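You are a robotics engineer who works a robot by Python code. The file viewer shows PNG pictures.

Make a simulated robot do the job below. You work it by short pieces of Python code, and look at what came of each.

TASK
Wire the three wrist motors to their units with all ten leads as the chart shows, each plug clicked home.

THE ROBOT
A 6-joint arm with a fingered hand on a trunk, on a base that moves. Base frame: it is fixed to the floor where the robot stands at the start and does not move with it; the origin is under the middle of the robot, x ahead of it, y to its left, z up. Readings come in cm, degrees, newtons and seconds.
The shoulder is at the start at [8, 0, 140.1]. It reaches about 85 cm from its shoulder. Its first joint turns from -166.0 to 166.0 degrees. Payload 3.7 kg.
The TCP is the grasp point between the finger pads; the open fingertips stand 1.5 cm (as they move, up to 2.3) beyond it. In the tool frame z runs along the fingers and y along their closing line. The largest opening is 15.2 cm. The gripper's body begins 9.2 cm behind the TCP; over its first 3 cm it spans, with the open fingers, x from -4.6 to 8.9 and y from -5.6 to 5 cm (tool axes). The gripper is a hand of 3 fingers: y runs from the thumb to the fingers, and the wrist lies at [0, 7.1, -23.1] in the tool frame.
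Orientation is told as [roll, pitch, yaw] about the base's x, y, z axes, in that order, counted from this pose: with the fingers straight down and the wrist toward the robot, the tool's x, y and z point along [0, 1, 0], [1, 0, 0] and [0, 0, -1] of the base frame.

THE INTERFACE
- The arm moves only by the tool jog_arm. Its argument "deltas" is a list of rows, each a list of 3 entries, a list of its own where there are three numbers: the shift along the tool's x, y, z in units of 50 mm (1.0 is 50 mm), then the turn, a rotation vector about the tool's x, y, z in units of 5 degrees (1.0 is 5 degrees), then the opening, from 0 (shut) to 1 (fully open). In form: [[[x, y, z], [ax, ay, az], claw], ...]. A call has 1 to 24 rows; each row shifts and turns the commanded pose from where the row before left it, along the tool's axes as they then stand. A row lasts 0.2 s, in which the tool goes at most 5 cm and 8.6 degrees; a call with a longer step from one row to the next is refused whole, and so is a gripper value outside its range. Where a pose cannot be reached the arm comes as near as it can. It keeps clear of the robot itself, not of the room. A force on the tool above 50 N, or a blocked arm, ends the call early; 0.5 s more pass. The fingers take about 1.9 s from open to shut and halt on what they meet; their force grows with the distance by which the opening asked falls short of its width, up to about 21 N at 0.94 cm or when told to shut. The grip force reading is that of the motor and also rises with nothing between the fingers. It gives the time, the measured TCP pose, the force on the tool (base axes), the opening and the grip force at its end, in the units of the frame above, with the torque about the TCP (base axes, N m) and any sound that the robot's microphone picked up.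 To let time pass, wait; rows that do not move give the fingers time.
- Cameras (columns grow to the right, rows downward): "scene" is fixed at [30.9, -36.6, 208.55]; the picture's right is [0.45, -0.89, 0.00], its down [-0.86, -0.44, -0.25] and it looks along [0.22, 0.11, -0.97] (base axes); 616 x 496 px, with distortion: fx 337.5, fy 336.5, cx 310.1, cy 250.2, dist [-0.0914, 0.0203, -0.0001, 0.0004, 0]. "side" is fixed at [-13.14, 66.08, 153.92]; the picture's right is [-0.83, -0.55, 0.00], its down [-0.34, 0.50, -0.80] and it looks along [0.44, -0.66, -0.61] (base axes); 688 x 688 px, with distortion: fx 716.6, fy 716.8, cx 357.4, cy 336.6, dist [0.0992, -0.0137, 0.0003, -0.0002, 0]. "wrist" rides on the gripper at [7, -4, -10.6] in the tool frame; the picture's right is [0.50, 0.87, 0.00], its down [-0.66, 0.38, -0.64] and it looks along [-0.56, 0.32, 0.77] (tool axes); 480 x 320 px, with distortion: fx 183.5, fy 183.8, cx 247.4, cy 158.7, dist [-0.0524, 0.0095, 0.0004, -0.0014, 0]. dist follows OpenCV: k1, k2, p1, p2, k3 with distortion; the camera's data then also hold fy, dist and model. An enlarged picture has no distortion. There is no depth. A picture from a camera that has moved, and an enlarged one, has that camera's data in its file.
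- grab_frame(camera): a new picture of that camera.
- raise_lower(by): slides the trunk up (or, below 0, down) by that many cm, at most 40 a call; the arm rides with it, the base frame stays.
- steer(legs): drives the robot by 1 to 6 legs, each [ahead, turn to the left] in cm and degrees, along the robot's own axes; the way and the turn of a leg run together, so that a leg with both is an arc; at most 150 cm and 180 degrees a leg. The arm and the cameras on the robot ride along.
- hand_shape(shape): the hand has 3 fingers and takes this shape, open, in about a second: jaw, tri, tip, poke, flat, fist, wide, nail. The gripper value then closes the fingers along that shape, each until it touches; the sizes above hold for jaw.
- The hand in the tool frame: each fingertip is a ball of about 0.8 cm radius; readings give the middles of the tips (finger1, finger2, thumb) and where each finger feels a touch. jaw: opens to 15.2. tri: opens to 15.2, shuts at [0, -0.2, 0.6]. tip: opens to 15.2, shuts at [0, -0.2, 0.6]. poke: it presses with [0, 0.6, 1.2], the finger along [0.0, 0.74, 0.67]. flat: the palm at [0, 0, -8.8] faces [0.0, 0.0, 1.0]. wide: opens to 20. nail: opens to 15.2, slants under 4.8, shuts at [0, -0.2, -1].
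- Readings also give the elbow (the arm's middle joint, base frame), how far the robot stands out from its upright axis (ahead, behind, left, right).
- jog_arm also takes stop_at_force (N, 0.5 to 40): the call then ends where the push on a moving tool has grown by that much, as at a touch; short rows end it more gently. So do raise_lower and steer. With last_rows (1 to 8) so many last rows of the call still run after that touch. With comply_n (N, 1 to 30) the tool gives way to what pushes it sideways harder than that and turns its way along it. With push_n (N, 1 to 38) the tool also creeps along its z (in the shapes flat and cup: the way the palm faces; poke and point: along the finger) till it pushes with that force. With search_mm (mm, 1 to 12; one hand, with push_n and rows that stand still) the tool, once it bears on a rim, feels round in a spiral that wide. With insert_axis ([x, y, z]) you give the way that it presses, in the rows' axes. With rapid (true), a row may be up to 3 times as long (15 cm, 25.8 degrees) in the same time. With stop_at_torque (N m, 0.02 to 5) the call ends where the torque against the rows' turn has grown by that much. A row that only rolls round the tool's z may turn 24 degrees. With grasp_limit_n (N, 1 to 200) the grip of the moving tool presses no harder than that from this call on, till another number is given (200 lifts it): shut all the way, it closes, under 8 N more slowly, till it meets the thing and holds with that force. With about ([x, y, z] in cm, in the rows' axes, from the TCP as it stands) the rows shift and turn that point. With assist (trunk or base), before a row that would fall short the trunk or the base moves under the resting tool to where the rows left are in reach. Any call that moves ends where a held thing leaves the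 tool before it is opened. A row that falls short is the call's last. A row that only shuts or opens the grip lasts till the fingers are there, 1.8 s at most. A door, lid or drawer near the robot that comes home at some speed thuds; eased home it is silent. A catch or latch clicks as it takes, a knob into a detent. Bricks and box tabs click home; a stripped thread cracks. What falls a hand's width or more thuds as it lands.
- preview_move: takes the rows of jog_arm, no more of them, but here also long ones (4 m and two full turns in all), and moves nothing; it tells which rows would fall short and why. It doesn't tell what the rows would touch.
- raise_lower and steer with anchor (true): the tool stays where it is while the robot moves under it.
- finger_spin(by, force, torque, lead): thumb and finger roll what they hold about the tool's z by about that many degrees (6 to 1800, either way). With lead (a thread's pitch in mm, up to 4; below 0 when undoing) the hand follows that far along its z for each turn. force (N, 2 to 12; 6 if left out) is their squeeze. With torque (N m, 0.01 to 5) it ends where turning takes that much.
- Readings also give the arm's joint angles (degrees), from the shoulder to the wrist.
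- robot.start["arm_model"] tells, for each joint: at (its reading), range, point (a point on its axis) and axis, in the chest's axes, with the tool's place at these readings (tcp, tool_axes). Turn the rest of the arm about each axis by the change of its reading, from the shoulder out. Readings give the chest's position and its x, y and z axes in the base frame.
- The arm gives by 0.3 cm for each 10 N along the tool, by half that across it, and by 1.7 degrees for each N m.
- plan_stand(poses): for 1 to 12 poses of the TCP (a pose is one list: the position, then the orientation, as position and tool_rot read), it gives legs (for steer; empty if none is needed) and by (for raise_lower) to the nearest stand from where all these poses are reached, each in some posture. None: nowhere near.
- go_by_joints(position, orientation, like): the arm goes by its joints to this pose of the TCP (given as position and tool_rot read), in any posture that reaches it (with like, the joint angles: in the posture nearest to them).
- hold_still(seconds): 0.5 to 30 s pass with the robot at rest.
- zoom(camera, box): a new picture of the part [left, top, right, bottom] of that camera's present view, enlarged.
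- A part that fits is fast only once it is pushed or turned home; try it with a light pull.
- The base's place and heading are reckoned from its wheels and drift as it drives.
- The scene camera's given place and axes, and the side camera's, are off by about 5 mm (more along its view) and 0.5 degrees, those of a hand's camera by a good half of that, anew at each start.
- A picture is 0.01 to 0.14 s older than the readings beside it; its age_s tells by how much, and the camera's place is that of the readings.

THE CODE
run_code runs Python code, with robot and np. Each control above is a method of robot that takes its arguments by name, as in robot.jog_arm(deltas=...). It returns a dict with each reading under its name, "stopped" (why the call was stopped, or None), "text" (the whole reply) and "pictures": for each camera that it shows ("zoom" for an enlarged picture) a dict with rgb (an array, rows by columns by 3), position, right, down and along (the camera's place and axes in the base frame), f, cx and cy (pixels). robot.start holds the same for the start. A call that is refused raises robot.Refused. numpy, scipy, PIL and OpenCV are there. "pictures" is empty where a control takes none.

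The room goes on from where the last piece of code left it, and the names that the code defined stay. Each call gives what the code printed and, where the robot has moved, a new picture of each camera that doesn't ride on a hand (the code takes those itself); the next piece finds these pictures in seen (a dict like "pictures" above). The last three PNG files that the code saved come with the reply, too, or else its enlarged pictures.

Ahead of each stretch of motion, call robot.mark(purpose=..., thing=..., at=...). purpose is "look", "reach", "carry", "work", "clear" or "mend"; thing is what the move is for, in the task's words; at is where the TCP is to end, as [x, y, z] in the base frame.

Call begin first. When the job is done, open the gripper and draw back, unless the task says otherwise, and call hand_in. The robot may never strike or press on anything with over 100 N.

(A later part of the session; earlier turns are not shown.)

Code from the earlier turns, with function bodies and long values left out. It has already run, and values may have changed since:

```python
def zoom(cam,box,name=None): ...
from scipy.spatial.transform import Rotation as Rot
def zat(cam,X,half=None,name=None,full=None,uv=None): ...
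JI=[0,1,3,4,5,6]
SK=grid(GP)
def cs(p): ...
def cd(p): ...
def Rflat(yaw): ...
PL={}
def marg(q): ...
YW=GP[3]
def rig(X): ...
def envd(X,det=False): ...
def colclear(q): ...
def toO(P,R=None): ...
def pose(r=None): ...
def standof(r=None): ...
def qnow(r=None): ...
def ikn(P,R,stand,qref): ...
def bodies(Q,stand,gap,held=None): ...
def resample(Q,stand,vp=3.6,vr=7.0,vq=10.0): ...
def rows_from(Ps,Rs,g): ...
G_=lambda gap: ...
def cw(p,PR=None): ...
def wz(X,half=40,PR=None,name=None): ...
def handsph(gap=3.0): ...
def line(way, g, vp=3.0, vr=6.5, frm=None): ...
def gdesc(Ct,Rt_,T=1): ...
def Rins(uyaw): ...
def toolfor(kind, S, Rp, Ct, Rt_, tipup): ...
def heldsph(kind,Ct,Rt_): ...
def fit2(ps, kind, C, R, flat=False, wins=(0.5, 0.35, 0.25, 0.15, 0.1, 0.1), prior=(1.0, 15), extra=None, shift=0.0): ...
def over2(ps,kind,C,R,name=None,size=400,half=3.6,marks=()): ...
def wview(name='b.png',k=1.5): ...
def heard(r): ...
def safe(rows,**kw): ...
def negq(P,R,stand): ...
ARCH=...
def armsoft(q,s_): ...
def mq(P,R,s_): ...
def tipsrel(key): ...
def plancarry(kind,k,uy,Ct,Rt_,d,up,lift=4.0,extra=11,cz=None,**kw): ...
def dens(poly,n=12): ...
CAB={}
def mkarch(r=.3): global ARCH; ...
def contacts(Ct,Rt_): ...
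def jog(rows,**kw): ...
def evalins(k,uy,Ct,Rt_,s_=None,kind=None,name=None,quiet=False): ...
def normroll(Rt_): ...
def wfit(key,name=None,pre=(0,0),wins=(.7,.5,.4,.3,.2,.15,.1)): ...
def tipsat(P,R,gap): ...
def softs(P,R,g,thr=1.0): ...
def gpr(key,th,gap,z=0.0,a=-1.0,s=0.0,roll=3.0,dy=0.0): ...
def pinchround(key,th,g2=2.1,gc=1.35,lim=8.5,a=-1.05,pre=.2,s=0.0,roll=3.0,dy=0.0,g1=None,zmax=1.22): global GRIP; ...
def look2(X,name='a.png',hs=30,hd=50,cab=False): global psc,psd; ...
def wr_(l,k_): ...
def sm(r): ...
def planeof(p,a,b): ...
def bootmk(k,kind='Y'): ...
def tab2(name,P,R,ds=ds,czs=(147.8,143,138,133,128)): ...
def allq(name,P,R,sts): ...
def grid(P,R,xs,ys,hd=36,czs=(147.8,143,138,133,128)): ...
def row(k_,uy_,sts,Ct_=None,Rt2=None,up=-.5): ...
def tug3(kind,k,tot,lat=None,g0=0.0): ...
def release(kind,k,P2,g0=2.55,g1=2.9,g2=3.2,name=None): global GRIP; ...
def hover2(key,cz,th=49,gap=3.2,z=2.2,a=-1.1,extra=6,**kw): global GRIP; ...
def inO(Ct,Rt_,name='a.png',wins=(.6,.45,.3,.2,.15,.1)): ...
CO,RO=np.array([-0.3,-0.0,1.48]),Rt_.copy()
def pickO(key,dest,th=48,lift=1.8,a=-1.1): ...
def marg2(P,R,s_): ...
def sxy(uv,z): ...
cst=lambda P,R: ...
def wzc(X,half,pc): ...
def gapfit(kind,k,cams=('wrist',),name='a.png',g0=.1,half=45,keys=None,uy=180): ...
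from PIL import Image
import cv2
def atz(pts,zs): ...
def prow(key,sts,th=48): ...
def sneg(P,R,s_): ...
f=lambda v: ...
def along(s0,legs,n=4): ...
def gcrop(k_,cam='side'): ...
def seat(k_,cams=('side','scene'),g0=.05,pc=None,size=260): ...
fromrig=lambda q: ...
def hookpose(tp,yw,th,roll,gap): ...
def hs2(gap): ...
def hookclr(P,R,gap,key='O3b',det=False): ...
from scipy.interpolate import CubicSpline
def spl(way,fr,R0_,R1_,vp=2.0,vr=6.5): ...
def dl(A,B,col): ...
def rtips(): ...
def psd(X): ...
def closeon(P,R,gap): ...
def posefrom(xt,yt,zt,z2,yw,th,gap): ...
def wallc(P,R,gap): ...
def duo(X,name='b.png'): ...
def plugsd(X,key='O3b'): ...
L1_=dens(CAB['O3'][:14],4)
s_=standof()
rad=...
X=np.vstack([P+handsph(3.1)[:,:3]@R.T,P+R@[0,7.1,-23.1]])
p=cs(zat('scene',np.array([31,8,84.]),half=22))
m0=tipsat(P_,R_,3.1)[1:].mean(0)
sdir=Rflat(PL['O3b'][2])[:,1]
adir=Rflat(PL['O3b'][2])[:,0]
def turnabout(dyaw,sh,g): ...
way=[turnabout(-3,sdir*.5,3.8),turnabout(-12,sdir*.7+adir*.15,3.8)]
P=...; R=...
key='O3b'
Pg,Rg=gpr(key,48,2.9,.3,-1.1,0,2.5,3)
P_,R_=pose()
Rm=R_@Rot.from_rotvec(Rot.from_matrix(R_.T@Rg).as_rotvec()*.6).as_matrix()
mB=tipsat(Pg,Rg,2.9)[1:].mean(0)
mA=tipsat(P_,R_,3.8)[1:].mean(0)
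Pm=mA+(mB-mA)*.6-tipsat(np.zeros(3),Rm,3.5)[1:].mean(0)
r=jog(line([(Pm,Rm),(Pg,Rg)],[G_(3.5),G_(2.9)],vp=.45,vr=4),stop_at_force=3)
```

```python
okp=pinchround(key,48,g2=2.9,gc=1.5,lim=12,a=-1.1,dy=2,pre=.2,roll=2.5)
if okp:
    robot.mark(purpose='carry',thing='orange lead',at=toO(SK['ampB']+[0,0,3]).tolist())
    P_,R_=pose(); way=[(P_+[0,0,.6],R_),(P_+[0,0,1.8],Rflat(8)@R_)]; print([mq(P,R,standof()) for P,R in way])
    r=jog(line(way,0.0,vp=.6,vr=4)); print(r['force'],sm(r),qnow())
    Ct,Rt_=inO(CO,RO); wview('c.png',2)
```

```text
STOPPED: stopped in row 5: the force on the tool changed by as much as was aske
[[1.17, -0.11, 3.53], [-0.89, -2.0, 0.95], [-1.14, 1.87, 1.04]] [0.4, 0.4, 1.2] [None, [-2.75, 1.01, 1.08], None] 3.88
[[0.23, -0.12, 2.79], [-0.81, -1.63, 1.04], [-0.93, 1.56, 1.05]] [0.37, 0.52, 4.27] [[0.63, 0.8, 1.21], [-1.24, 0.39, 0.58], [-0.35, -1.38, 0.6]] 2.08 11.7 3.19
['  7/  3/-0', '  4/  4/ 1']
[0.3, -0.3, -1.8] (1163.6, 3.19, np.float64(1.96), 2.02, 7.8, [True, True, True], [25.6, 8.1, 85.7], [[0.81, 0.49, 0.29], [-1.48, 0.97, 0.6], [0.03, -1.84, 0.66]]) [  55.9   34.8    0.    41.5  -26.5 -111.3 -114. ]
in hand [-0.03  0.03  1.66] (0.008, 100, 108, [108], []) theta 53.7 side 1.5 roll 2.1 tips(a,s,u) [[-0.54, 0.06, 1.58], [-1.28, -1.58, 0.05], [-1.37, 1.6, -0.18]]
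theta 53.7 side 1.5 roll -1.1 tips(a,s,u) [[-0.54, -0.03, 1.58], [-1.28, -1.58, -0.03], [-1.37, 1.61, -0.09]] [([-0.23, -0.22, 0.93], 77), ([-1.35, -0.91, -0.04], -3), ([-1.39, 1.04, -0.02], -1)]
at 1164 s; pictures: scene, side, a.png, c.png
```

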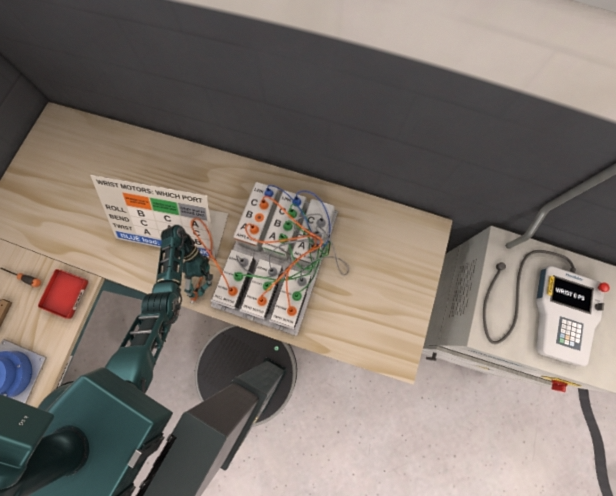

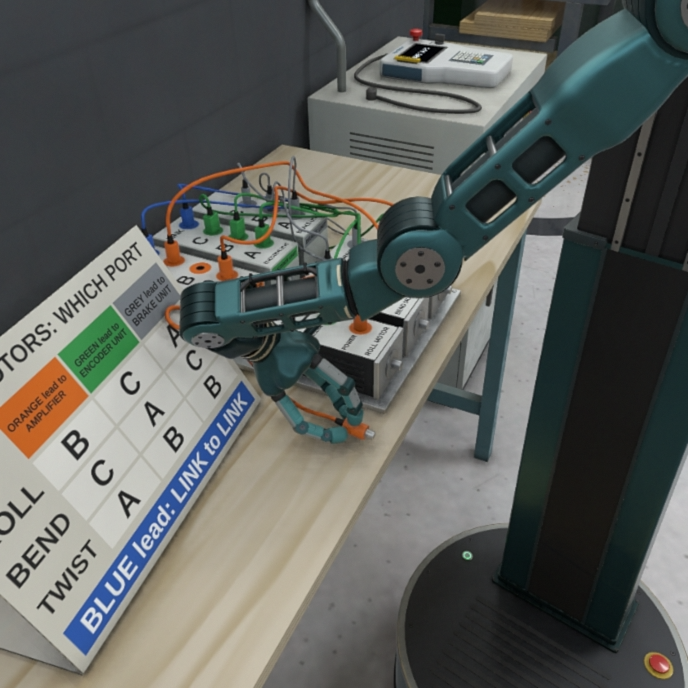

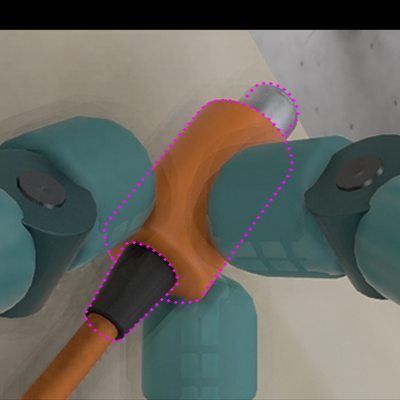

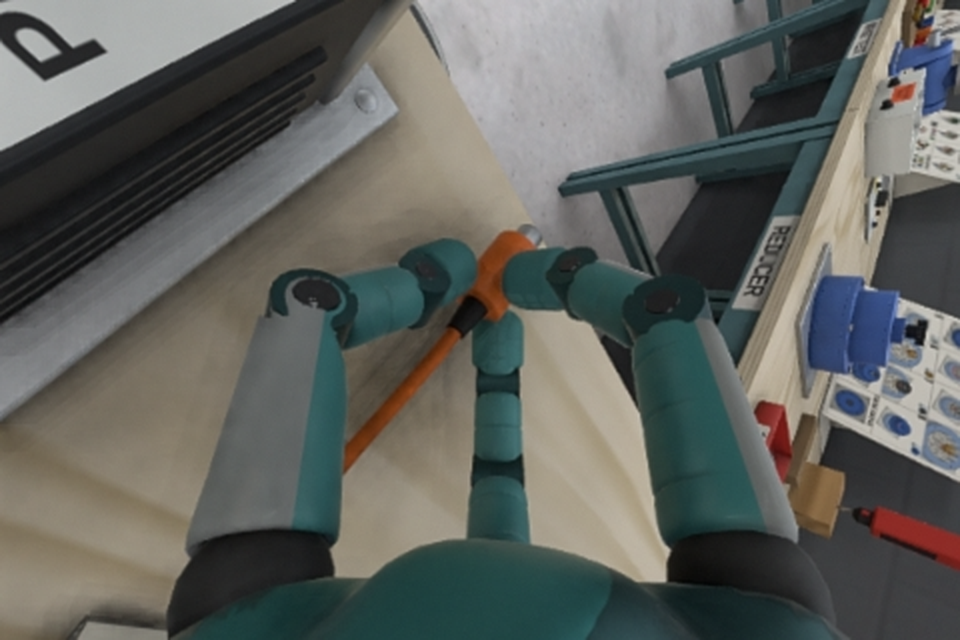

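```python
k='ampB'; P_,R_=pose(); C_=P_+R_@Ct
ps=[cd(zat('side',C_,half=26)),cs(zat('scene',C_,half=17)),cw(wz(C_,half=60))]
C2,R2,q=fit2(ps,'O',C_,R_@Rt_,wins=(.4,.3,.2,.15,.1),shift=.3); over2(ps,'O',C2,R2,'a.png',size=480,half=4.2); Ct2,Rt2=R_.T@(C2-P_),normroll(R_.T@R2); print(q,gdesc(Ct2,Rt2),contacts(Ct2,Rt2))
CAB['O3']=CAB['O3'][:14]; mkarch()
for uy in (140,147,205,210,215,220,225,230): evalins(k,uy,Ct2,Rt2); P,R=toolfor('O',SK[k],Rins(YW+uy),Ct2,Rt2,-1); q=negq(P,R,standof()); print('    ',None if q is None else q[JI].round(),softs(P,R,2.0,1.5)[0],softs(P+[0,0,3],R,2.0,1.0)[0],softs(P+[0,0,6],R,2.0,1.0)[0])
```

```text
(0.016, 287, 322, [104, 110, 108], [[-0.08, -0.06], [0.1, -0.15]]) theta 53.8 side 1.8 roll -1.3 tips(a,s,u) [[-0.43, 0.07, 1.71], [-1.16, -1.48, 0.09], [-1.27, 1.71, 0.05]] [([-0.12, -0.12, 1.05], 83), ([-1.23, -0.82, 0.08], 6), ([-1.29, 1.14, 0.11], 5)]
ampB 140  11/  1/ 8 hard {'units': (0.9, 0), 'ampA': (1.1, 1)} soft {} cam [ 48.   -1.3 103.2]
     [ 65.  52.  27. -65. -90. -45.] {'O1': (1.3, 14)} {} {}
ampB 147  28/  3/ 8 hard {'units': (0.9, 0), 'ampA': (0.6, 1)} soft {} cam [ 48.1  -3.  103.2]
     [ 66.  43.  46. -66. -87. -57.] {} {'O1': (0.9, 1)} {}
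ampB 205  40/ 11/ 4 hard {'units': (0.9, 0), 'ampA': (-0.0, 1)} soft {} cam [ 55.7 -13.4 103.2]
     [  85.   23.   82.  -14.  -40. -132.] {'G1': (1.1, 20), 'Y3': (1.0, 20), 'O1': (0.5, 4)} {'O1': (0.5, 1)} {}
ampB 210  29/ 11/ 4 hard {'units': (0.9, 0), 'ampA': (0.4, 1)} soft {} cam [ 56.8 -13.9 103.2]
     [  87.   23.   81.   -4.  -39. -143.] {'G1': (0.6, 20), 'Y3': (1.5, 20), 'O1': (0.7, 20)} {'O1': (0.9, 1)} {}
ampB 215  18/ 11/ 4 hard {'units': (0.9, 0), 'ampA': (0.7, 1)} soft {'G1': (0.5, 20)} cam [ 57.9 -14.2 103.2]
     [  89.   24.   80.    7.  -38. -154.] {'G1': (0.5, 20), 'O1': (0.8, 20)} {} {}
ampB 220   7/ 12/ 5 hard {'units': (0.9, 0), 'ampA': (1.1, 1)} soft {} cam [ 59.1 -14.4 103.2]
     [  91.   26.   77.   17.  -39. -165.] {'G1': (0.9, 20), 'O1': (0.8, 9)} {'O2': (0.8, 15)} {}
ampB 225     --     hard {'units': (0.9, 0)} soft {'O1': (0.4, 9)} cam [ 60.2 -14.6 103.2]
     None {'G3': (1.1, 20), 'Yp': (0.6, 20), 'O1': (0.5, 9), 'O2': (0.8, 20)} {'O2': (0.6, 15)} {}
ampB 230     --     hard {'units': (0.9, 0), 'ampA': (1.1, 7)} soft {'G3': (0.4, 20), 'Yp': (-0.2, 20), 'O1': (0.2, 9), 'O2': (-0.1, 20)} cam [ 61.4 -14.6 103.2]
     None {'G3': (0.4, 20), 'Yp': (-0.2, 20), 'O1': (0.2, 9), 'O2': (-0.1, 20)} {'O2': (-0.0, 20)} {}
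at 1164 s; pictures: a.png
```

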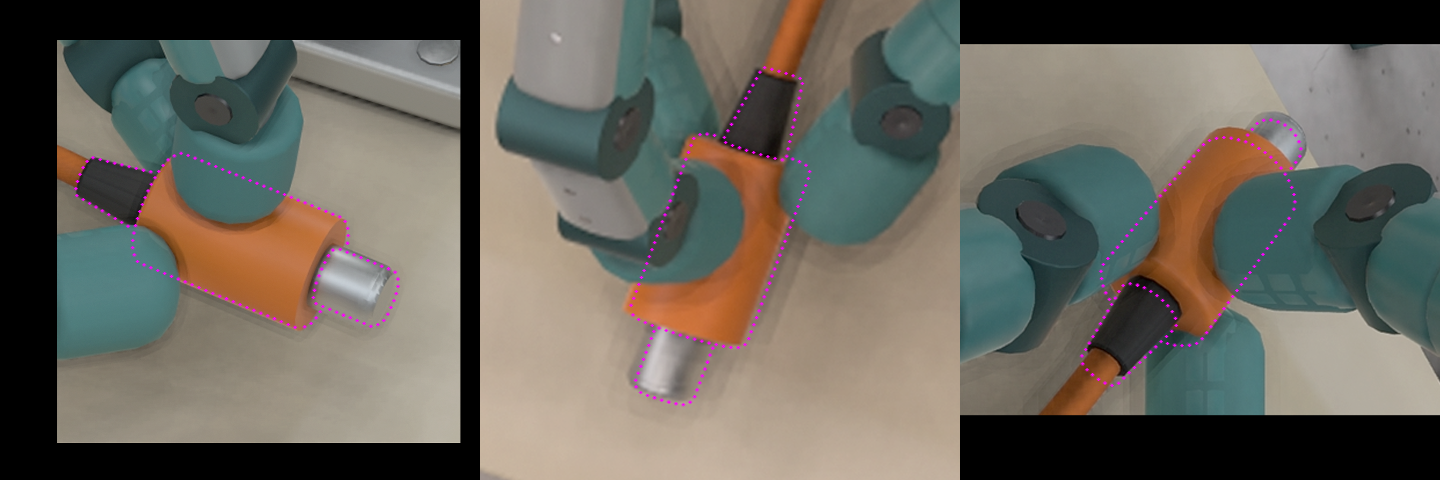

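```python
Ct,Rt_=Ct2,Rt2; uy=215; GRIP=G_(1.2)
W_=dens(np.array([(26.5,8,86),(28,8,96),(32,6.5,106),(41,3.5,111),(52,0,111),(58.5,-2,106),(60.3,-2,100)],float),12)
PAD=2.5; pre,rows,Ps,Rs,Q=plancarry('O',k,uy,Ct,Rt_,0,3.5,lift=0,extra=7,vp=2.6,vr=6,cost=cst); PAD=2
print(np.array([R@Rt_[:,0] for R in Rs])[::3].round(2))
for i in range(0,len(Ps),2): print(i,softs(Ps[i],Rs[i],2.0,2.5),'col %.1f'%colclear(Q[i]),'armsoft %.1f'%armsoft(Q[i],standof()))
```

```text
rows 36 len 65 arm clr 4.4 hand clr 1.4 margin 3.4 zmax 113 q [  56.   34.    0.   42.  -27. -112. -114.] [  89.   26.    0.   87.    6.  -47. -153.]
[[   0   27    8   86   33    3   97   56   34   42  -27 -112 -114    2    1    2    1]
 [   2   27    8   86   33    3   97   53   31   49  -30 -111 -121    4    2    4    2]
 [   4   27    8   87   34    4   97   49   27   59  -33 -110 -129    8    3    8    3]
 [   6   27    8   88   34    6   99   46   23   71  -36 -108 -138   11    3   11    3]
 [   8   28    9   91   36    7  101   45   20   84  -35 -108 -149   15    4   15    4]
 [  10   31   10   93   39    7  103   50   23   88  -26 -108 -158   15    3   15    3]
 [  12   34   10   94   44    5  102   59   26   86  -13 -104 -163   12    0   12    0]
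 [  14   38    8   94   47    1  101   69   28   83    0  -99 -165    9    0    9    0]
 [  16   40    7   94   49   -2  100   77   27   84   11  -94 -167    7    1    7    1]
 [  18   42    6   97   49   -3  103   81   25   93   18  -92 -166    8    0    8    0]
 [  20   44    5  101   50   -5  108   84   26  101   20  -94 -166    9    1    9    1]
 [  22   45    4  106   51   -7  112   87   28  108   21  -96 -164   10    4   10    4]
 [  24   46    2  111   50   -9  118   89   29  117   21  -99 -161    9    7    9    7]
 [  26   44    3  113   45   -8  120   86   24  130   13  -99 -152   10   10   10   10]
 [  28   48    5  112   48   -7  118   83   22  124    8  -85 -148   11    9   11    9]
 [  30   52    4  109   51   -8  115   84   23  114    7  -74 -149   11    6   11    6]
 [  32   56    2  106   54  -10  112   86   24  104    6  -64 -150    9    1    9    1]
 [  34   59    0  103   57  -12  109   88   25   94    6  -54 -152    8   -2    8   -2]
 [  36   61   -2  101   58  -14  107   89   26   87    6  -47 -153    7    0    7    0]]
[[-0.98 -0.15 -0.1 ]
 [-0.91 -0.38 -0.15]
 [-0.75 -0.62 -0.23]
 [-0.6  -0.73 -0.34]
 [-0.6  -0.65 -0.47]
 [-0.63 -0.45 -0.63]
 [-0.54 -0.24 -0.81]
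 [-0.4  -0.16 -0.9 ]
 [-0.26 -0.1  -0.96]
 [-0.11  0.02 -0.99]
 [-0.06  0.04 -1.  ]
 [-0.02  0.02 -1.  ]
 [ 0.   -0.   -1.  ]]
0 ({'O3': (1.1, 22)}, {'table': (1.5, 6)}) col 19.7 armsoft 2.2
2 ({'O3': (2.5, 19)}, {'table': (1.6, 6)}) col 19.4 armsoft 4.4
4 ({}, {}) col 18.8 armsoft 7.7
6 ({}, {}) col 18.0 armsoft 11.4
8 ({}, {}) col 17.3 armsoft 15.0
10 ({}, {}) col 17.2 armsoft 14.9
12 ({'O3': (0.1, 16)}, {}) col 16.1 armsoft 12.0
14 ({'O3': (-0.2, 4)}, {}) col 14.3 armsoft 9.3
16 ({'O1': (1.2, 20), 'O3': (0.8, 3)}, {}) col 11.9 armsoft 7.2
18 ({'O1': (2.0, 20), 'O3': (0.3, 6)}, {}) col 10.0 armsoft 7.6
20 ({'O3': (1.7, 0)}, {}) col 9.4 armsoft 9.1
22 ({}, {}) col 9.2 armsoft 9.6
24 ({}, {}) col 8.8 armsoft 9.5
26 ({}, {}) col 8.6 armsoft 10.5
28 ({}, {}) col 9.0 armsoft 11.2
30 ({}, {}) col 8.8 armsoft 10.5
32 ({}, {}) col 8.6 armsoft 9.3
34 ({'O1': (0.9, 1)}, {}) col 8.3 armsoft 7.8
36 ({'O1': (1.3, 1), 'O2': (1.5, 15)}, {'ampA': (1.8, 1)}) col 8.0 armsoft 6.7
at 1164 s; pictures: none, as the robot has not moved
```

```python
mkarch(); A0_=list(ARCH)
ARCH=A0_+[np.r_[p[:2],z,.3] for p in dens(CAB['O3'][2:12],2) for z in np.arange(p[2]-3,86,-3)]
DZ=147.5-standof()[3]; s2=(*standof()[:3],147.5); P_,R_=pose(); P0u=P_+[0,0,DZ]
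print([softs(P_+[0,0,h],R_,2.0,2.5)[0] for h in (0,2,4,6,7.6)])
Pi,Ri=toolfor('O',SK[k],Rins(YW+uy),Ct,Rt_,3.5); qa=ikn(P0u,R_,s2,qnow()); qb=negq(Pi,Ri,s2); Pe,Re=toolfor('O',SK[k],Rins(YW+uy),Ct,Rt_,-1.2); print(qa.round(),qb.round(),negq(Pe,Re,s2).round(),mq(Pe,Re,s2))
rv=Rot.from_matrix(R_.T@Ri).as_rotvec(); print(np.degrees(np.linalg.norm(rv)))
vq=[qa]
for P,t in (((28.5,8,97),.3),((31,7,103),.55),((37,5,108),.75),((46,2.5,110),.92),((55,0,107.5),1)):
    R=R_@Rot.from_rotvec(rv*t).as_matrix(); q=negq(np.array(P,float),R,s2); print(P,t,None if q is None else q[JI].round(),softs(np.array(P,float),R,2.0,3)[0],(R@Rt_[:,0]).round(2)); vq.append(q)
vq.append(qb)
```

```text
[{'O3': (1.1, 22)}, {'O3': (1.2, 19)}, {'O3': (1.6, 19)}, {'O3': (2.3, 18)}, {}]
[  56.   34.    0.   42.  -27. -112. -114.] [  89.   24.    0.   73.    8.  -31. -156.] [  89.   25.    0.   60.   12.  -20. -160.]  12/ 13/ 6
90.19890299065882
(28.5, 8, 97) 0.3 [  53.   16.   91.  -33. -113. -123.] {} [-0.83 -0.23 -0.51]
(31, 7, 103) 0.55 [  55.    7.  119.  -33. -106. -129.] {} [-0.58 -0.21 -0.78]
(37, 5, 108) 0.75 [  65.    6.  128.  -25.  -92. -136.] {} [-0.33 -0.14 -0.93]
(46, 2.5, 110) 0.92 [  78.    9.  121.   -9.  -71. -142.] {} [-0.11 -0.05 -0.99]
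(55, 0, 107.5) 1 [  86.   16.  100.    2.  -50. -149.] {} [-0. -0. -1.]
at 1164 s; pictures: none, as the robot has not moved
```

```python
mkarch(); s_=standof()
wp=[P_,(27.2,8.3,90),(28.6,8.2,97),(31.8,7,103.3),(38,5,107.6),(46.5,2.4,109),(55,0,107.2),Pi+[-1.0,.2,2.4],Pi]
Ps,Rs=spl(wp,[0,.16,.42,.66,.84,.96,1,1,1],R_,Ri,vp=2.5,vr=5.5); Q=[]
for P,R in zip(Ps,Rs):
    q=negq(P,R,s_); Q.append(q); Xt=P+R@(Ct+Rt_[:,0]*2.85)
    print(P.round(1),None if q is None else (q[JI].round(),'m %.0f col %.1f arm %.1f'%(marg(q),colclear(q),armsoft(q,s_))),softs(P,R,2.0,2.2),'tip-lead %.1f'%min(np.linalg.norm(dens(X,4)-Xt,axis=1).min() for X in CAB.values()))
```

```text
[26.7  8.1 86.1] (array([  56.,   34.,   42.,  -27., -112., -114.]), 'm 3 col 19.7 arm 2.2') ({'O3': (1.1, 22)}, {'table': (1.5, 6)}) tip-lead 20.8
[26.8  8.2 87.1] None ({'O3': (1.7, 19)}, {}) tip-lead 20.3
[27.   8.2 88.1] None ({}, {}) tip-lead 19.8
[27.1  8.3 89.2] None ({}, {}) tip-lead 19.3
[27.3  8.3 90.4] None ({}, {}) tip-lead 18.7
[27.4  8.4 91.7] None ({}, {}) tip-lead 18.1
[27.7  8.4 93.1] None ({}, {}) tip-lead 17.5
[28.   8.3 94.6] None ({}, {}) tip-lead 16.8
[28.4  8.3 96.2] None ({}, {}) tip-lead 16.0
[28.9  8.1 97.9] None ({}, {}) tip-lead 14.7
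[29.6  7.9 99.6] None ({}, {}) tip-lead 13.3
[ 30.4   7.5 101.3] None ({}, {}) tip-lead 11.7
[ 31.7   7.  103.1] (array([  55.,   11.,  134.,  -35., -112., -138.]), 'm 3 col 12.1 arm 17.5') ({}, {}) tip-lead 9.9
[ 33.5   6.4 105. ] (array([  58.,   10.,  137.,  -31., -108., -139.]), 'm 7 col 11.6 arm 17.3') ({}, {}) tip-lead 7.8
[ 35.8   5.7 106.5] (array([  63.,   11.,  139.,  -26., -103., -140.]), 'm 8 col 10.9 arm 16.8') ({}, {}) tip-lead 5.8
[ 38.3   4.9 107.7] (array([  67.,   11.,  139.,  -21.,  -98., -141.]), 'm 8 col 10.4 arm 16.1') ({}, {}) tip-lead 4.6
[ 40.8   4.1 108.5] (array([  72.,   12.,  137.,  -15.,  -93., -142.]), 'm 10 col 9.7 arm 15.3') ({}, {}) tip-lead 5.0
[ 43.4   3.3 108.9] (array([  76.,   13.,  134.,  -10.,  -87., -143.]), 'm 13 col 9.2 arm 14.4') ({}, {}) tip-lead 6.5
[ 46.    2.5 109. ] (array([  79.,   14.,  130.,   -7.,  -82., -144.]), 'm 17 col 8.7 arm 13.5') ({}, {}) tip-lead 8.4
[ 48.4   1.9 108.9] (array([  81.,   16.,  125.,   -4.,  -77., -145.]), 'm 22 col 8.4 arm 12.5') ({}, {}) tip-lead 7.6
[ 50.7   1.3 108.6] (array([  83.,   18.,  120.,   -2.,  -73., -146.]), 'm 26 col 8.2 arm 11.6') ({}, {}) tip-lead 6.0
[ 52.9   0.7 108. ] (array([  85.,   20.,  115.,   -0.,  -69., -147.]), 'm 25 col 8.1 arm 10.8') ({}, {}) tip-lead 5.0
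[ 54.8   0.1 107.3] (array([  86.,   21.,  110.,    1.,  -65., -148.]), 'm 24 col 8.0 arm 10.1') ({}, {}) tip-lead 3.7
[ 56.5  -0.6 106.4] (array([  87.,   23.,  105.,    2.,  -62., -149.]), 'm 23 col 8.0 arm 9.5') ({}, {}) tip-lead 2.9
[ 57.9  -1.2 105.3] (array([  88.,   24.,  100.,    4.,  -58., -150.]), 'm 22 col 8.0 arm 8.9') ({}, {}) tip-lead 3.0
[ 59.1  -1.7 104.1] (array([  89.,   25.,   95.,    5.,  -55., -151.]), 'm 21 col 8.0 arm 8.2') ({'O1': (1.7, 0)}, {}) tip-lead 3.6
[ 59.9  -2.  102.5] (array([  89.,   26.,   91.,    5.,  -51., -152.]), 'm 20 col 8.0 arm 7.5') ({'O1': (1.5, 0), 'O2': (2.1, 13)}, {}) tip-lead 4.3
[ 60.6  -2.1 100.9] (array([  89.,   26.,   87.,    6.,  -47., -153.]), 'm 19 col 8.0 arm 6.7') ({'O1': (1.3, 1), 'O2': (1.5, 15)}, {'ampA': (1.8, 1)}) tip-lead 5.2
at 1164 s; pictures: none, as the robot has not moved
```

```python
def q7(v): q=np.zeros(7); q[JI]=v; return q
qa=ikn(P_,R_,s_,qnow()); qb=negq(Pi,Ri,s_)
K_=np.array([qa,q7([49,27,60,-33,-110,-128]),q7([46,18,90,-36,-109,-142]),q7([48,11,119,-36,-108,-144]),q7([57,9,136,-30,-104,-141]),q7([69,11,138.5,-19,-95,-141.5]),q7([79,14,130,-7,-82,-144]),q7([86,21,110,1,-65,-148]),q7([89,25,95,5,-55,-151]),qb])
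t=np.r_[0,np.cumsum(np.linalg.norm(np.diff(K_,axis=0),axis=1))]; Qd=CubicSpline(t,K_,bc_type='natural')(np.linspace(0,t[-1],40))
Q=resample(Qd,s_,vp=2.5,vr=5.5); Ps,Rs,X,rad,loc=bodies(Q,s_,2.0,heldsph('O',Ct,Rt_)); print(len(Q),Ps[0]-P_,Ps[-1]-Pi)
d=envd(X.reshape(-1,3)).reshape(len(Q),-1)-rad
for i,(P,R,q) in enumerate(zip(Ps,Rs,Q)):
    Xt=P+R@(Ct+Rt_[:,0]*2.85)
    print(P.round(1),q[JI].round(),'m %.0f col %.0f arm %.1f env %.1f'%(marg(q),colclear(q),armsoft(q,s_),d[i].min()),softs(P,R,2.0,2.2)[0],'tip-lead %.1f'%min(np.linalg.norm(dens(X_,4)-Xt,axis=1).min() for X_ in CAB.values()),(R@Rt_[:,0]).round(1))
```

```text
31 [-0. -0. -0.] [ 0. -0. -0.]
[26.7  8.1 86.1] [  56.   34.   42.  -27. -112. -114.] m 3 col 20 arm 2.2 env 1.4 {'O3': (1.1, 22)} tip-lead 20.8 [-1.  -0.1 -0.1]
[26.7  8.2 86.1] [  55.   33.   44.  -27. -111. -116.] m 4 col 20 arm 2.9 env 1.4 {'O3': (1.7, 22)} tip-lead 20.8 [-1.  -0.2 -0.1]
[26.6  8.3 86.1] [  53.   31.   49.  -29. -111. -120.] m 4 col 19 arm 4.5 env 1.4 {} tip-lead 20.7 [-1.  -0.3 -0.1]
[26.6  8.5 86.3] [  51.   29.   54.  -31. -110. -123.] m 5 col 19 arm 6.1 env 1.5 {} tip-lead 20.5 [-0.9 -0.4 -0.2]
[26.7  8.7 86.6] [  49.   27.   59.  -33. -110. -127.] m 5 col 19 arm 7.8 env 1.8 {} tip-lead 20.2 [-0.9 -0.4 -0.2]
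[26.9  8.9 87.2] [  48.   25.   66.  -34. -110. -132.] m 5 col 18 arm 9.6 env 2.4 {} tip-lead 19.7 [-0.8 -0.5 -0.2]
[27.4  9.1 88.2] [  47.   23.   73.  -35. -109. -136.] m 6 col 18 arm 11.4 env 3.3 {} tip-lead 19.0 [-0.8 -0.6 -0.3]
[27.9  9.3 89.5] [  46.   20.   81.  -36. -109. -139.] m 6 col 17 arm 13.5 env 4.3 {} tip-lead 18.2 [-0.7 -0.6 -0.3]
[28.4  9.4 91. ] [  46.   18.   90.  -36. -109. -142.] m 6 col 16 arm 15.7 env 5.6 {} tip-lead 17.4 [-0.7 -0.6 -0.4]
[28.7  9.5 92.6] [  46.   16.   98.  -36. -109. -144.] m 6 col 15 arm 16.4 env 7.0 {} tip-lead 16.7 [-0.6 -0.6 -0.5]
[29.1  9.5 94.2] [  46.   14.  106.  -37. -109. -144.] m 6 col 15 arm 16.8 env 7.5 {} tip-lead 15.9 [-0.6 -0.6 -0.6]
[29.5  9.3 95.9] [  47.   12.  112.  -37. -108. -144.] m 7 col 14 arm 17.1 env 7.8 {} tip-lead 14.7 [-0.5 -0.5 -0.7]
[30.1  9.1 97.5] [  48.   11.  118.  -36. -108. -144.] m 7 col 13 arm 17.4 env 8.2 {} tip-lead 13.4 [-0.5 -0.5 -0.7]
[30.7  8.7 99.1] [  49.   10.  124.  -35. -108. -143.] m 7 col 13 arm 17.6 env 8.8 {} tip-lead 12.1 [-0.5 -0.4 -0.8]
[ 31.5   8.3 100.7] [  51.    9.  128.  -34. -107. -142.] m 8 col 12 arm 17.7 env 9.5 {} tip-lead 10.7 [-0.4 -0.3 -0.8]
[ 32.5   7.8 102.4] [  54.    9.  133.  -32. -106. -142.] m 9 col 12 arm 17.8 env 10.3 {} tip-lead 9.2 [-0.4 -0.3 -0.9]
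[ 33.8   7.1 104.1] [  57.    9.  136.  -30. -104. -141.] m 11 col 11 arm 17.7 env 11.3 {} tip-lead 7.6 [-0.3 -0.2 -0.9]
[ 35.4   6.3 105.8] [  61.    9.  138.  -27. -102. -141.] m 9 col 11 arm 17.3 env 12.3 {} tip-lead 5.9 [-0.3 -0.2 -0.9]
[ 37.3   5.4 107.1] [  65.   10.  139.  -23.  -99. -141.] m 8 col 11 arm 16.7 env 12.4 {} tip-lead 4.8 [-0.2 -0.1 -1. ]
[ 39.3   4.6 108.2] [  69.   11.  139.  -19.  -95. -141.] m 8 col 10 arm 16.0 env 12.5 {} tip-lead 4.7 [-0.2 -0.1 -1. ]
[ 41.5   3.7 108.9] [  73.   12.  137.  -14.  -91. -142.] m 10 col 10 arm 15.2 env 12.3 {} tip-lead 5.6 [-0.1 -0.1 -1. ]
[ 43.9   3.  109.1] [  77.   13.  133.  -10.  -86. -143.] m 14 col 9 arm 14.3 env 11.2 {} tip-lead 6.9 [-0.1 -0.  -1. ]
[ 46.3   2.5 108.9] [  80.   14.  129.   -6.  -81. -144.] m 18 col 9 arm 13.4 env 10.2 {} tip-lead 8.6 [-0.1 -0.  -1. ]
[ 48.7   1.9 108.7] [  82.   16.  124.   -4.  -76. -145.] m 23 col 8 arm 12.4 env 9.7 {} tip-lead 7.4 [-0. -0. -1.]
[ 51.    1.2 108.4] [  83.   18.  119.   -2.  -72. -146.] m 26 col 8 arm 11.4 env 8.2 {} tip-lead 5.7 [-0. -0. -1.]
[ 53.3   0.5 107.8] [  85.   20.  114.   -0.  -68. -147.] m 25 col 8 arm 10.6 env 6.6 {} tip-lead 4.7 [ 0. -0. -1.]
[ 55.4  -0.3 106.9] [  87.   22.  108.    2.  -64. -148.] m 24 col 8 arm 9.8 env 5.1 {} tip-lead 3.1 [ 0.  0. -1.]
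[ 57.3  -1.1 105.5] [  88.   24.  102.    4.  -60. -150.] m 22 col 8 arm 9.0 env 3.8 {} tip-lead 2.7 [-0.  0. -1.]
[ 58.9  -1.8 103.8] [  89.   25.   95.    5.  -55. -151.] m 21 col 8 arm 8.2 env 3.1 {'O1': (1.4, 0)} tip-lead 3.4 [-0.  0. -1.]
[ 60.2  -2.1 101.7] [  89.   26.   89.    6.  -49. -152.] m 20 col 8 arm 7.1 env 2.1 {'O1': (1.3, 1), 'O2': (1.8, 13)} tip-lead 4.6 [-0.  0. -1.]
[ 60.6  -2.1 100.9] [  89.   26.   87.    6.  -47. -153.] m 19 col 8 arm 6.7 env 1.8 {'O1': (1.3, 1), 'O2': (1.5, 15)} tip-lead 5.2 [ 0. -0. -1.]
at 1164 s; pictures: none, as the robot has not moved
```

```python
rows=rows_from(Ps,Rs,0.0); robot.mark(purpose='carry',thing='orange lead',at=toO(toolfor('O',SK[k],Rins(YW+uy),Ct,Rt_,0)[0]).tolist())
r=safe(rows[:23],grasp_limit_n=14); print(r['force'],sm(r),heard(r),standof())
Ct,Rt_=inO(Ct,Rt_); wview('b.png',2); look2(np.array([47,5,102.]),'c.png',hs=75,hd=150)
```

```text
[-0.6, -0.2, -0.8] (1168.8, 3.19, np.float64(1.91), 2.01, 6.5, [False, True, True], [47.8, 2.3, 108.2], [[1.11, 0.55, 0.42], [-1.48, 0.97, 0.6], [0.03, -1.84, 0.66]]) [] (np.float64(0.21324443465058762), np.float64(-15.374180269156119), 88.081696683798, np.float64(139.56496104446086))
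in hand [-0.04  0.05  1.7 ] (0.007, 95, 105, [105], []) theta 51.1 side 1.1 roll 1.9 tips(a,s,u) [[-0.22, 0.2, 1.76], [-1.32, -1.54, 0.13], [-1.4, 1.64, -0.09]]
theta 51.1 side 1.1 roll -0.9 tips(a,s,u) [[-0.22, 0.11, 1.77], [-1.32, -1.54, 0.05], [-1.4, 1.65, -0.01]] [None, ([-1.36, -0.9, 0.06], 4), ([-1.39, 1.02, 0.01], 1)]
at 1169 s; pictures: scene, side, a.png, b.png, c.png
```

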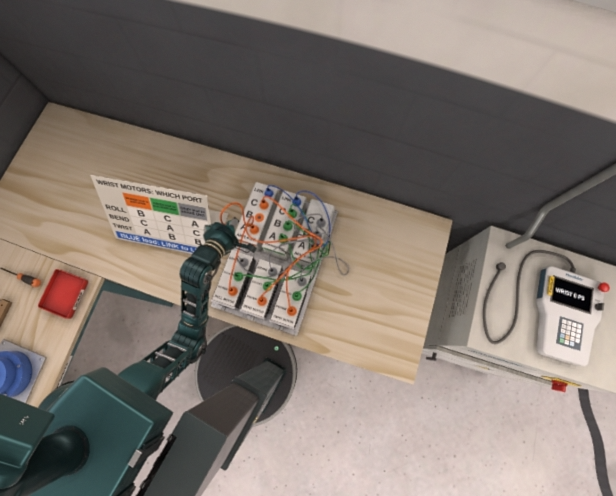

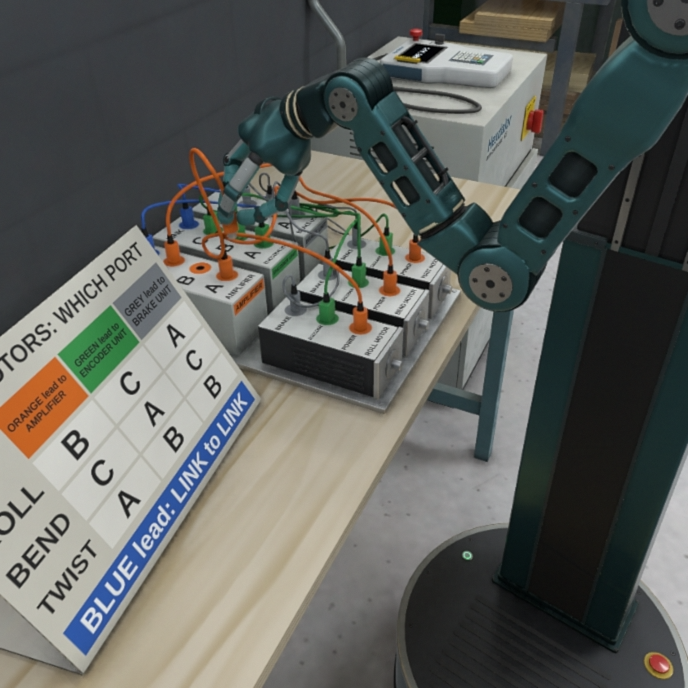

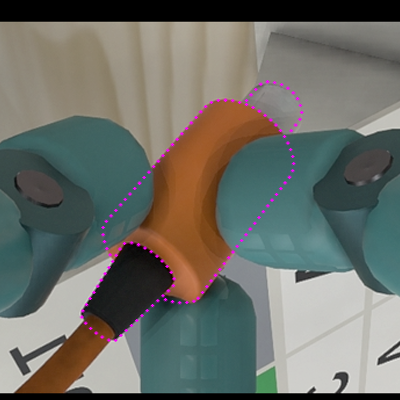

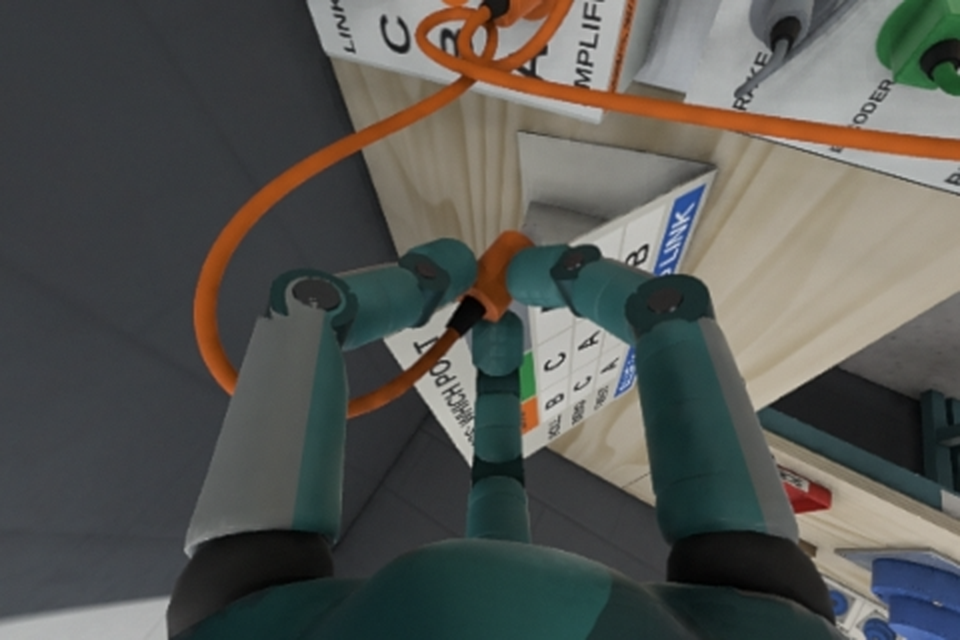

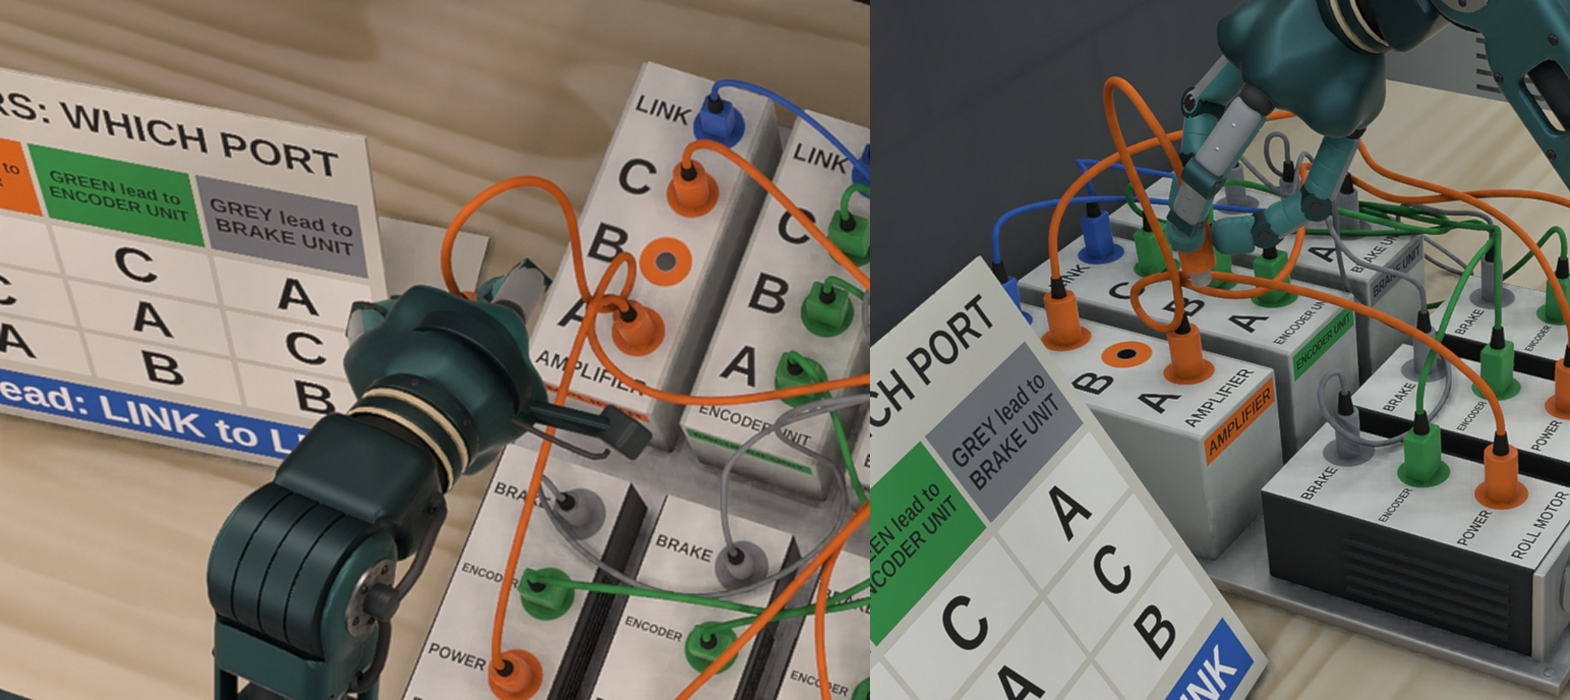

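```python
look2(np.array([54,1,104.]),'c.png',hs=42,hd=95)
Image.fromarray(cv2.resize(zoom('wrist',[160,0,340,120])['rgb'],(1080,720),interpolation=cv2.INTER_CUBIC)).save('b.png')
```

```text
at 1169 s; pictures: c.png, b.png
```

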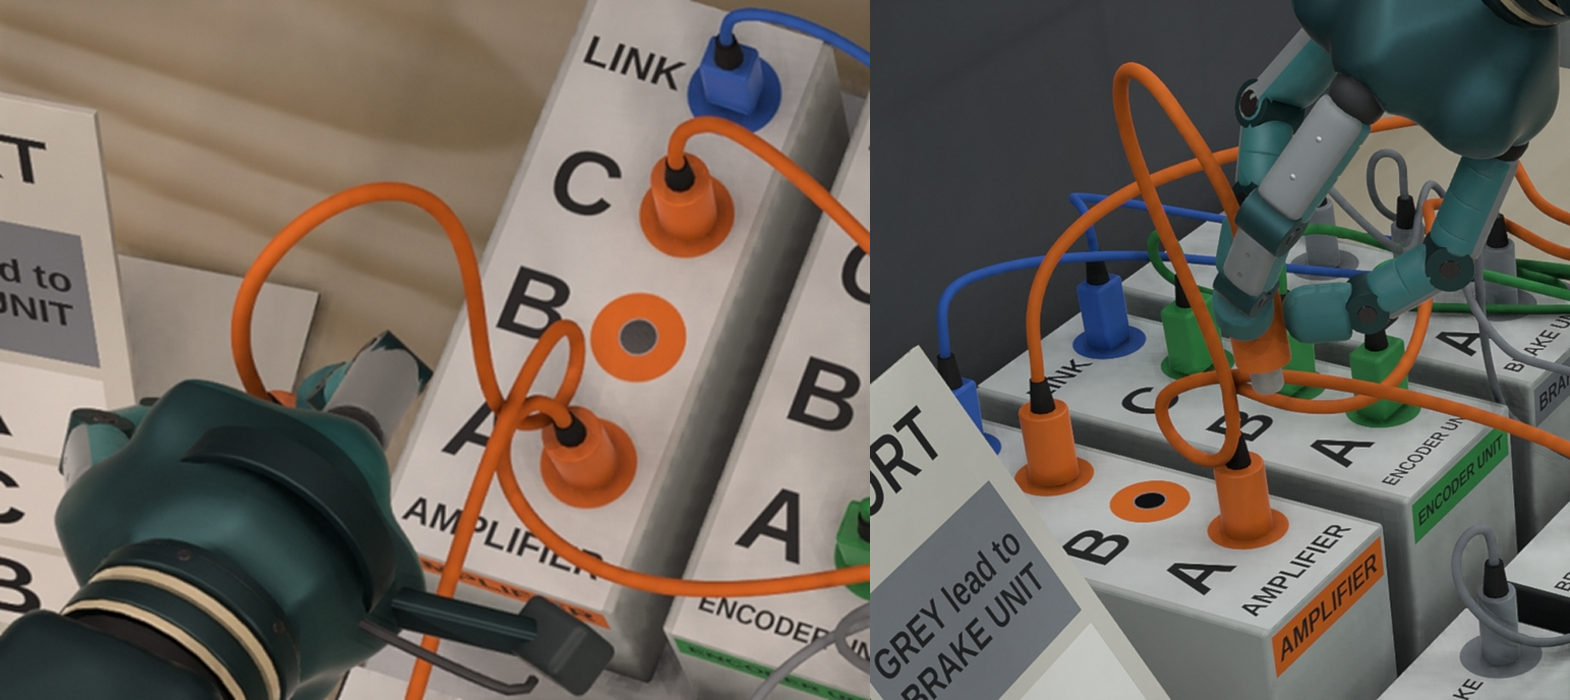

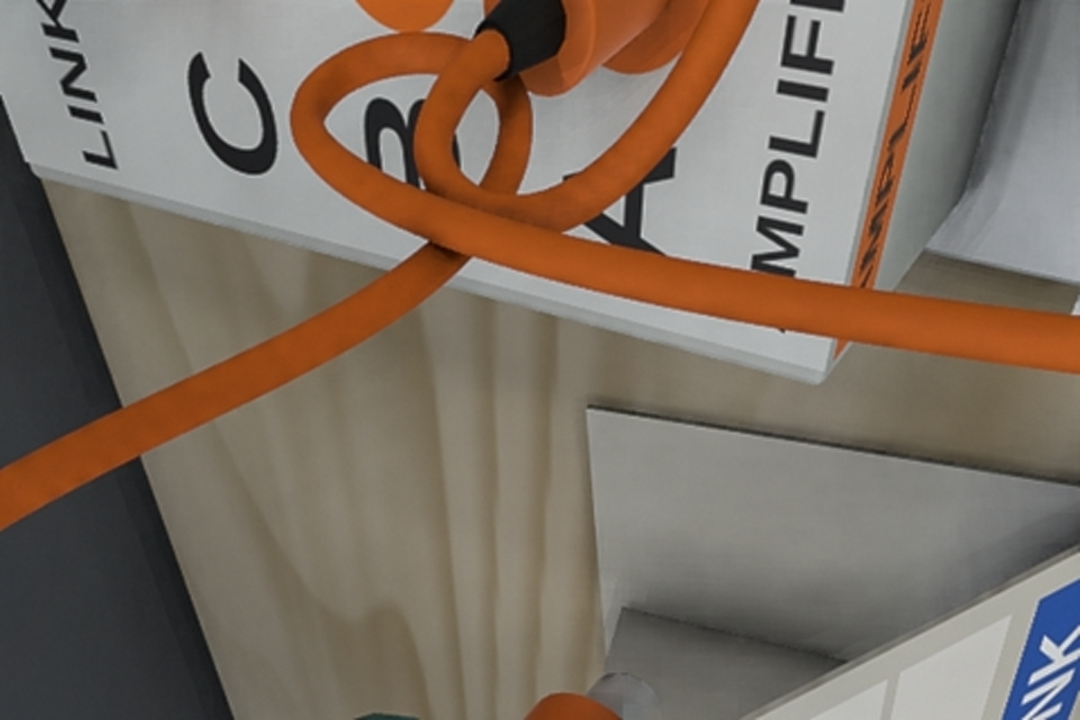

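```python
GRIP=G_(.95); P_,R_=pose(); Pi,Ri=toolfor('O',SK[k],Rins(YW+uy),Ct,Rt_,3.5)
way=[(np.array([53.5,3.0,108.6]),Ri),(np.array([58.5,2.6,107.2]),Ri)]
for P,R in way: print(softs(P,R,2.0,2.2),mq(P,R,standof()),envd(P+handsph(2.0)[:,:3]@R.T,True)['chart'].min())
r=jog(line(way,0.0,vp=[1.6,1.4],vr=3),grasp_limit_n=14); print(r['force'],sm(r),heard(r))
look2(np.array([60,1,102.]),'c.png',hs=50,hd=110); wview('b.png',2)
```

```text
({}, {})  28/ 16/11 7.994076450443069
({}, {})  27/ 15/ 9 7.539185802901831
[0.3, 0.2, -0.5] (1170.7, 3.19, np.float64(1.91), 2.11, 6.0, [False, True, True], [57.6, 3.0, 106.8], [[1.03, 0.63, 0.26], [-1.48, 0.97, 0.6], [0.03, -1.84, 0.66]]) []
at 1171 s; pictures: scene, side, c.png, b.png
```

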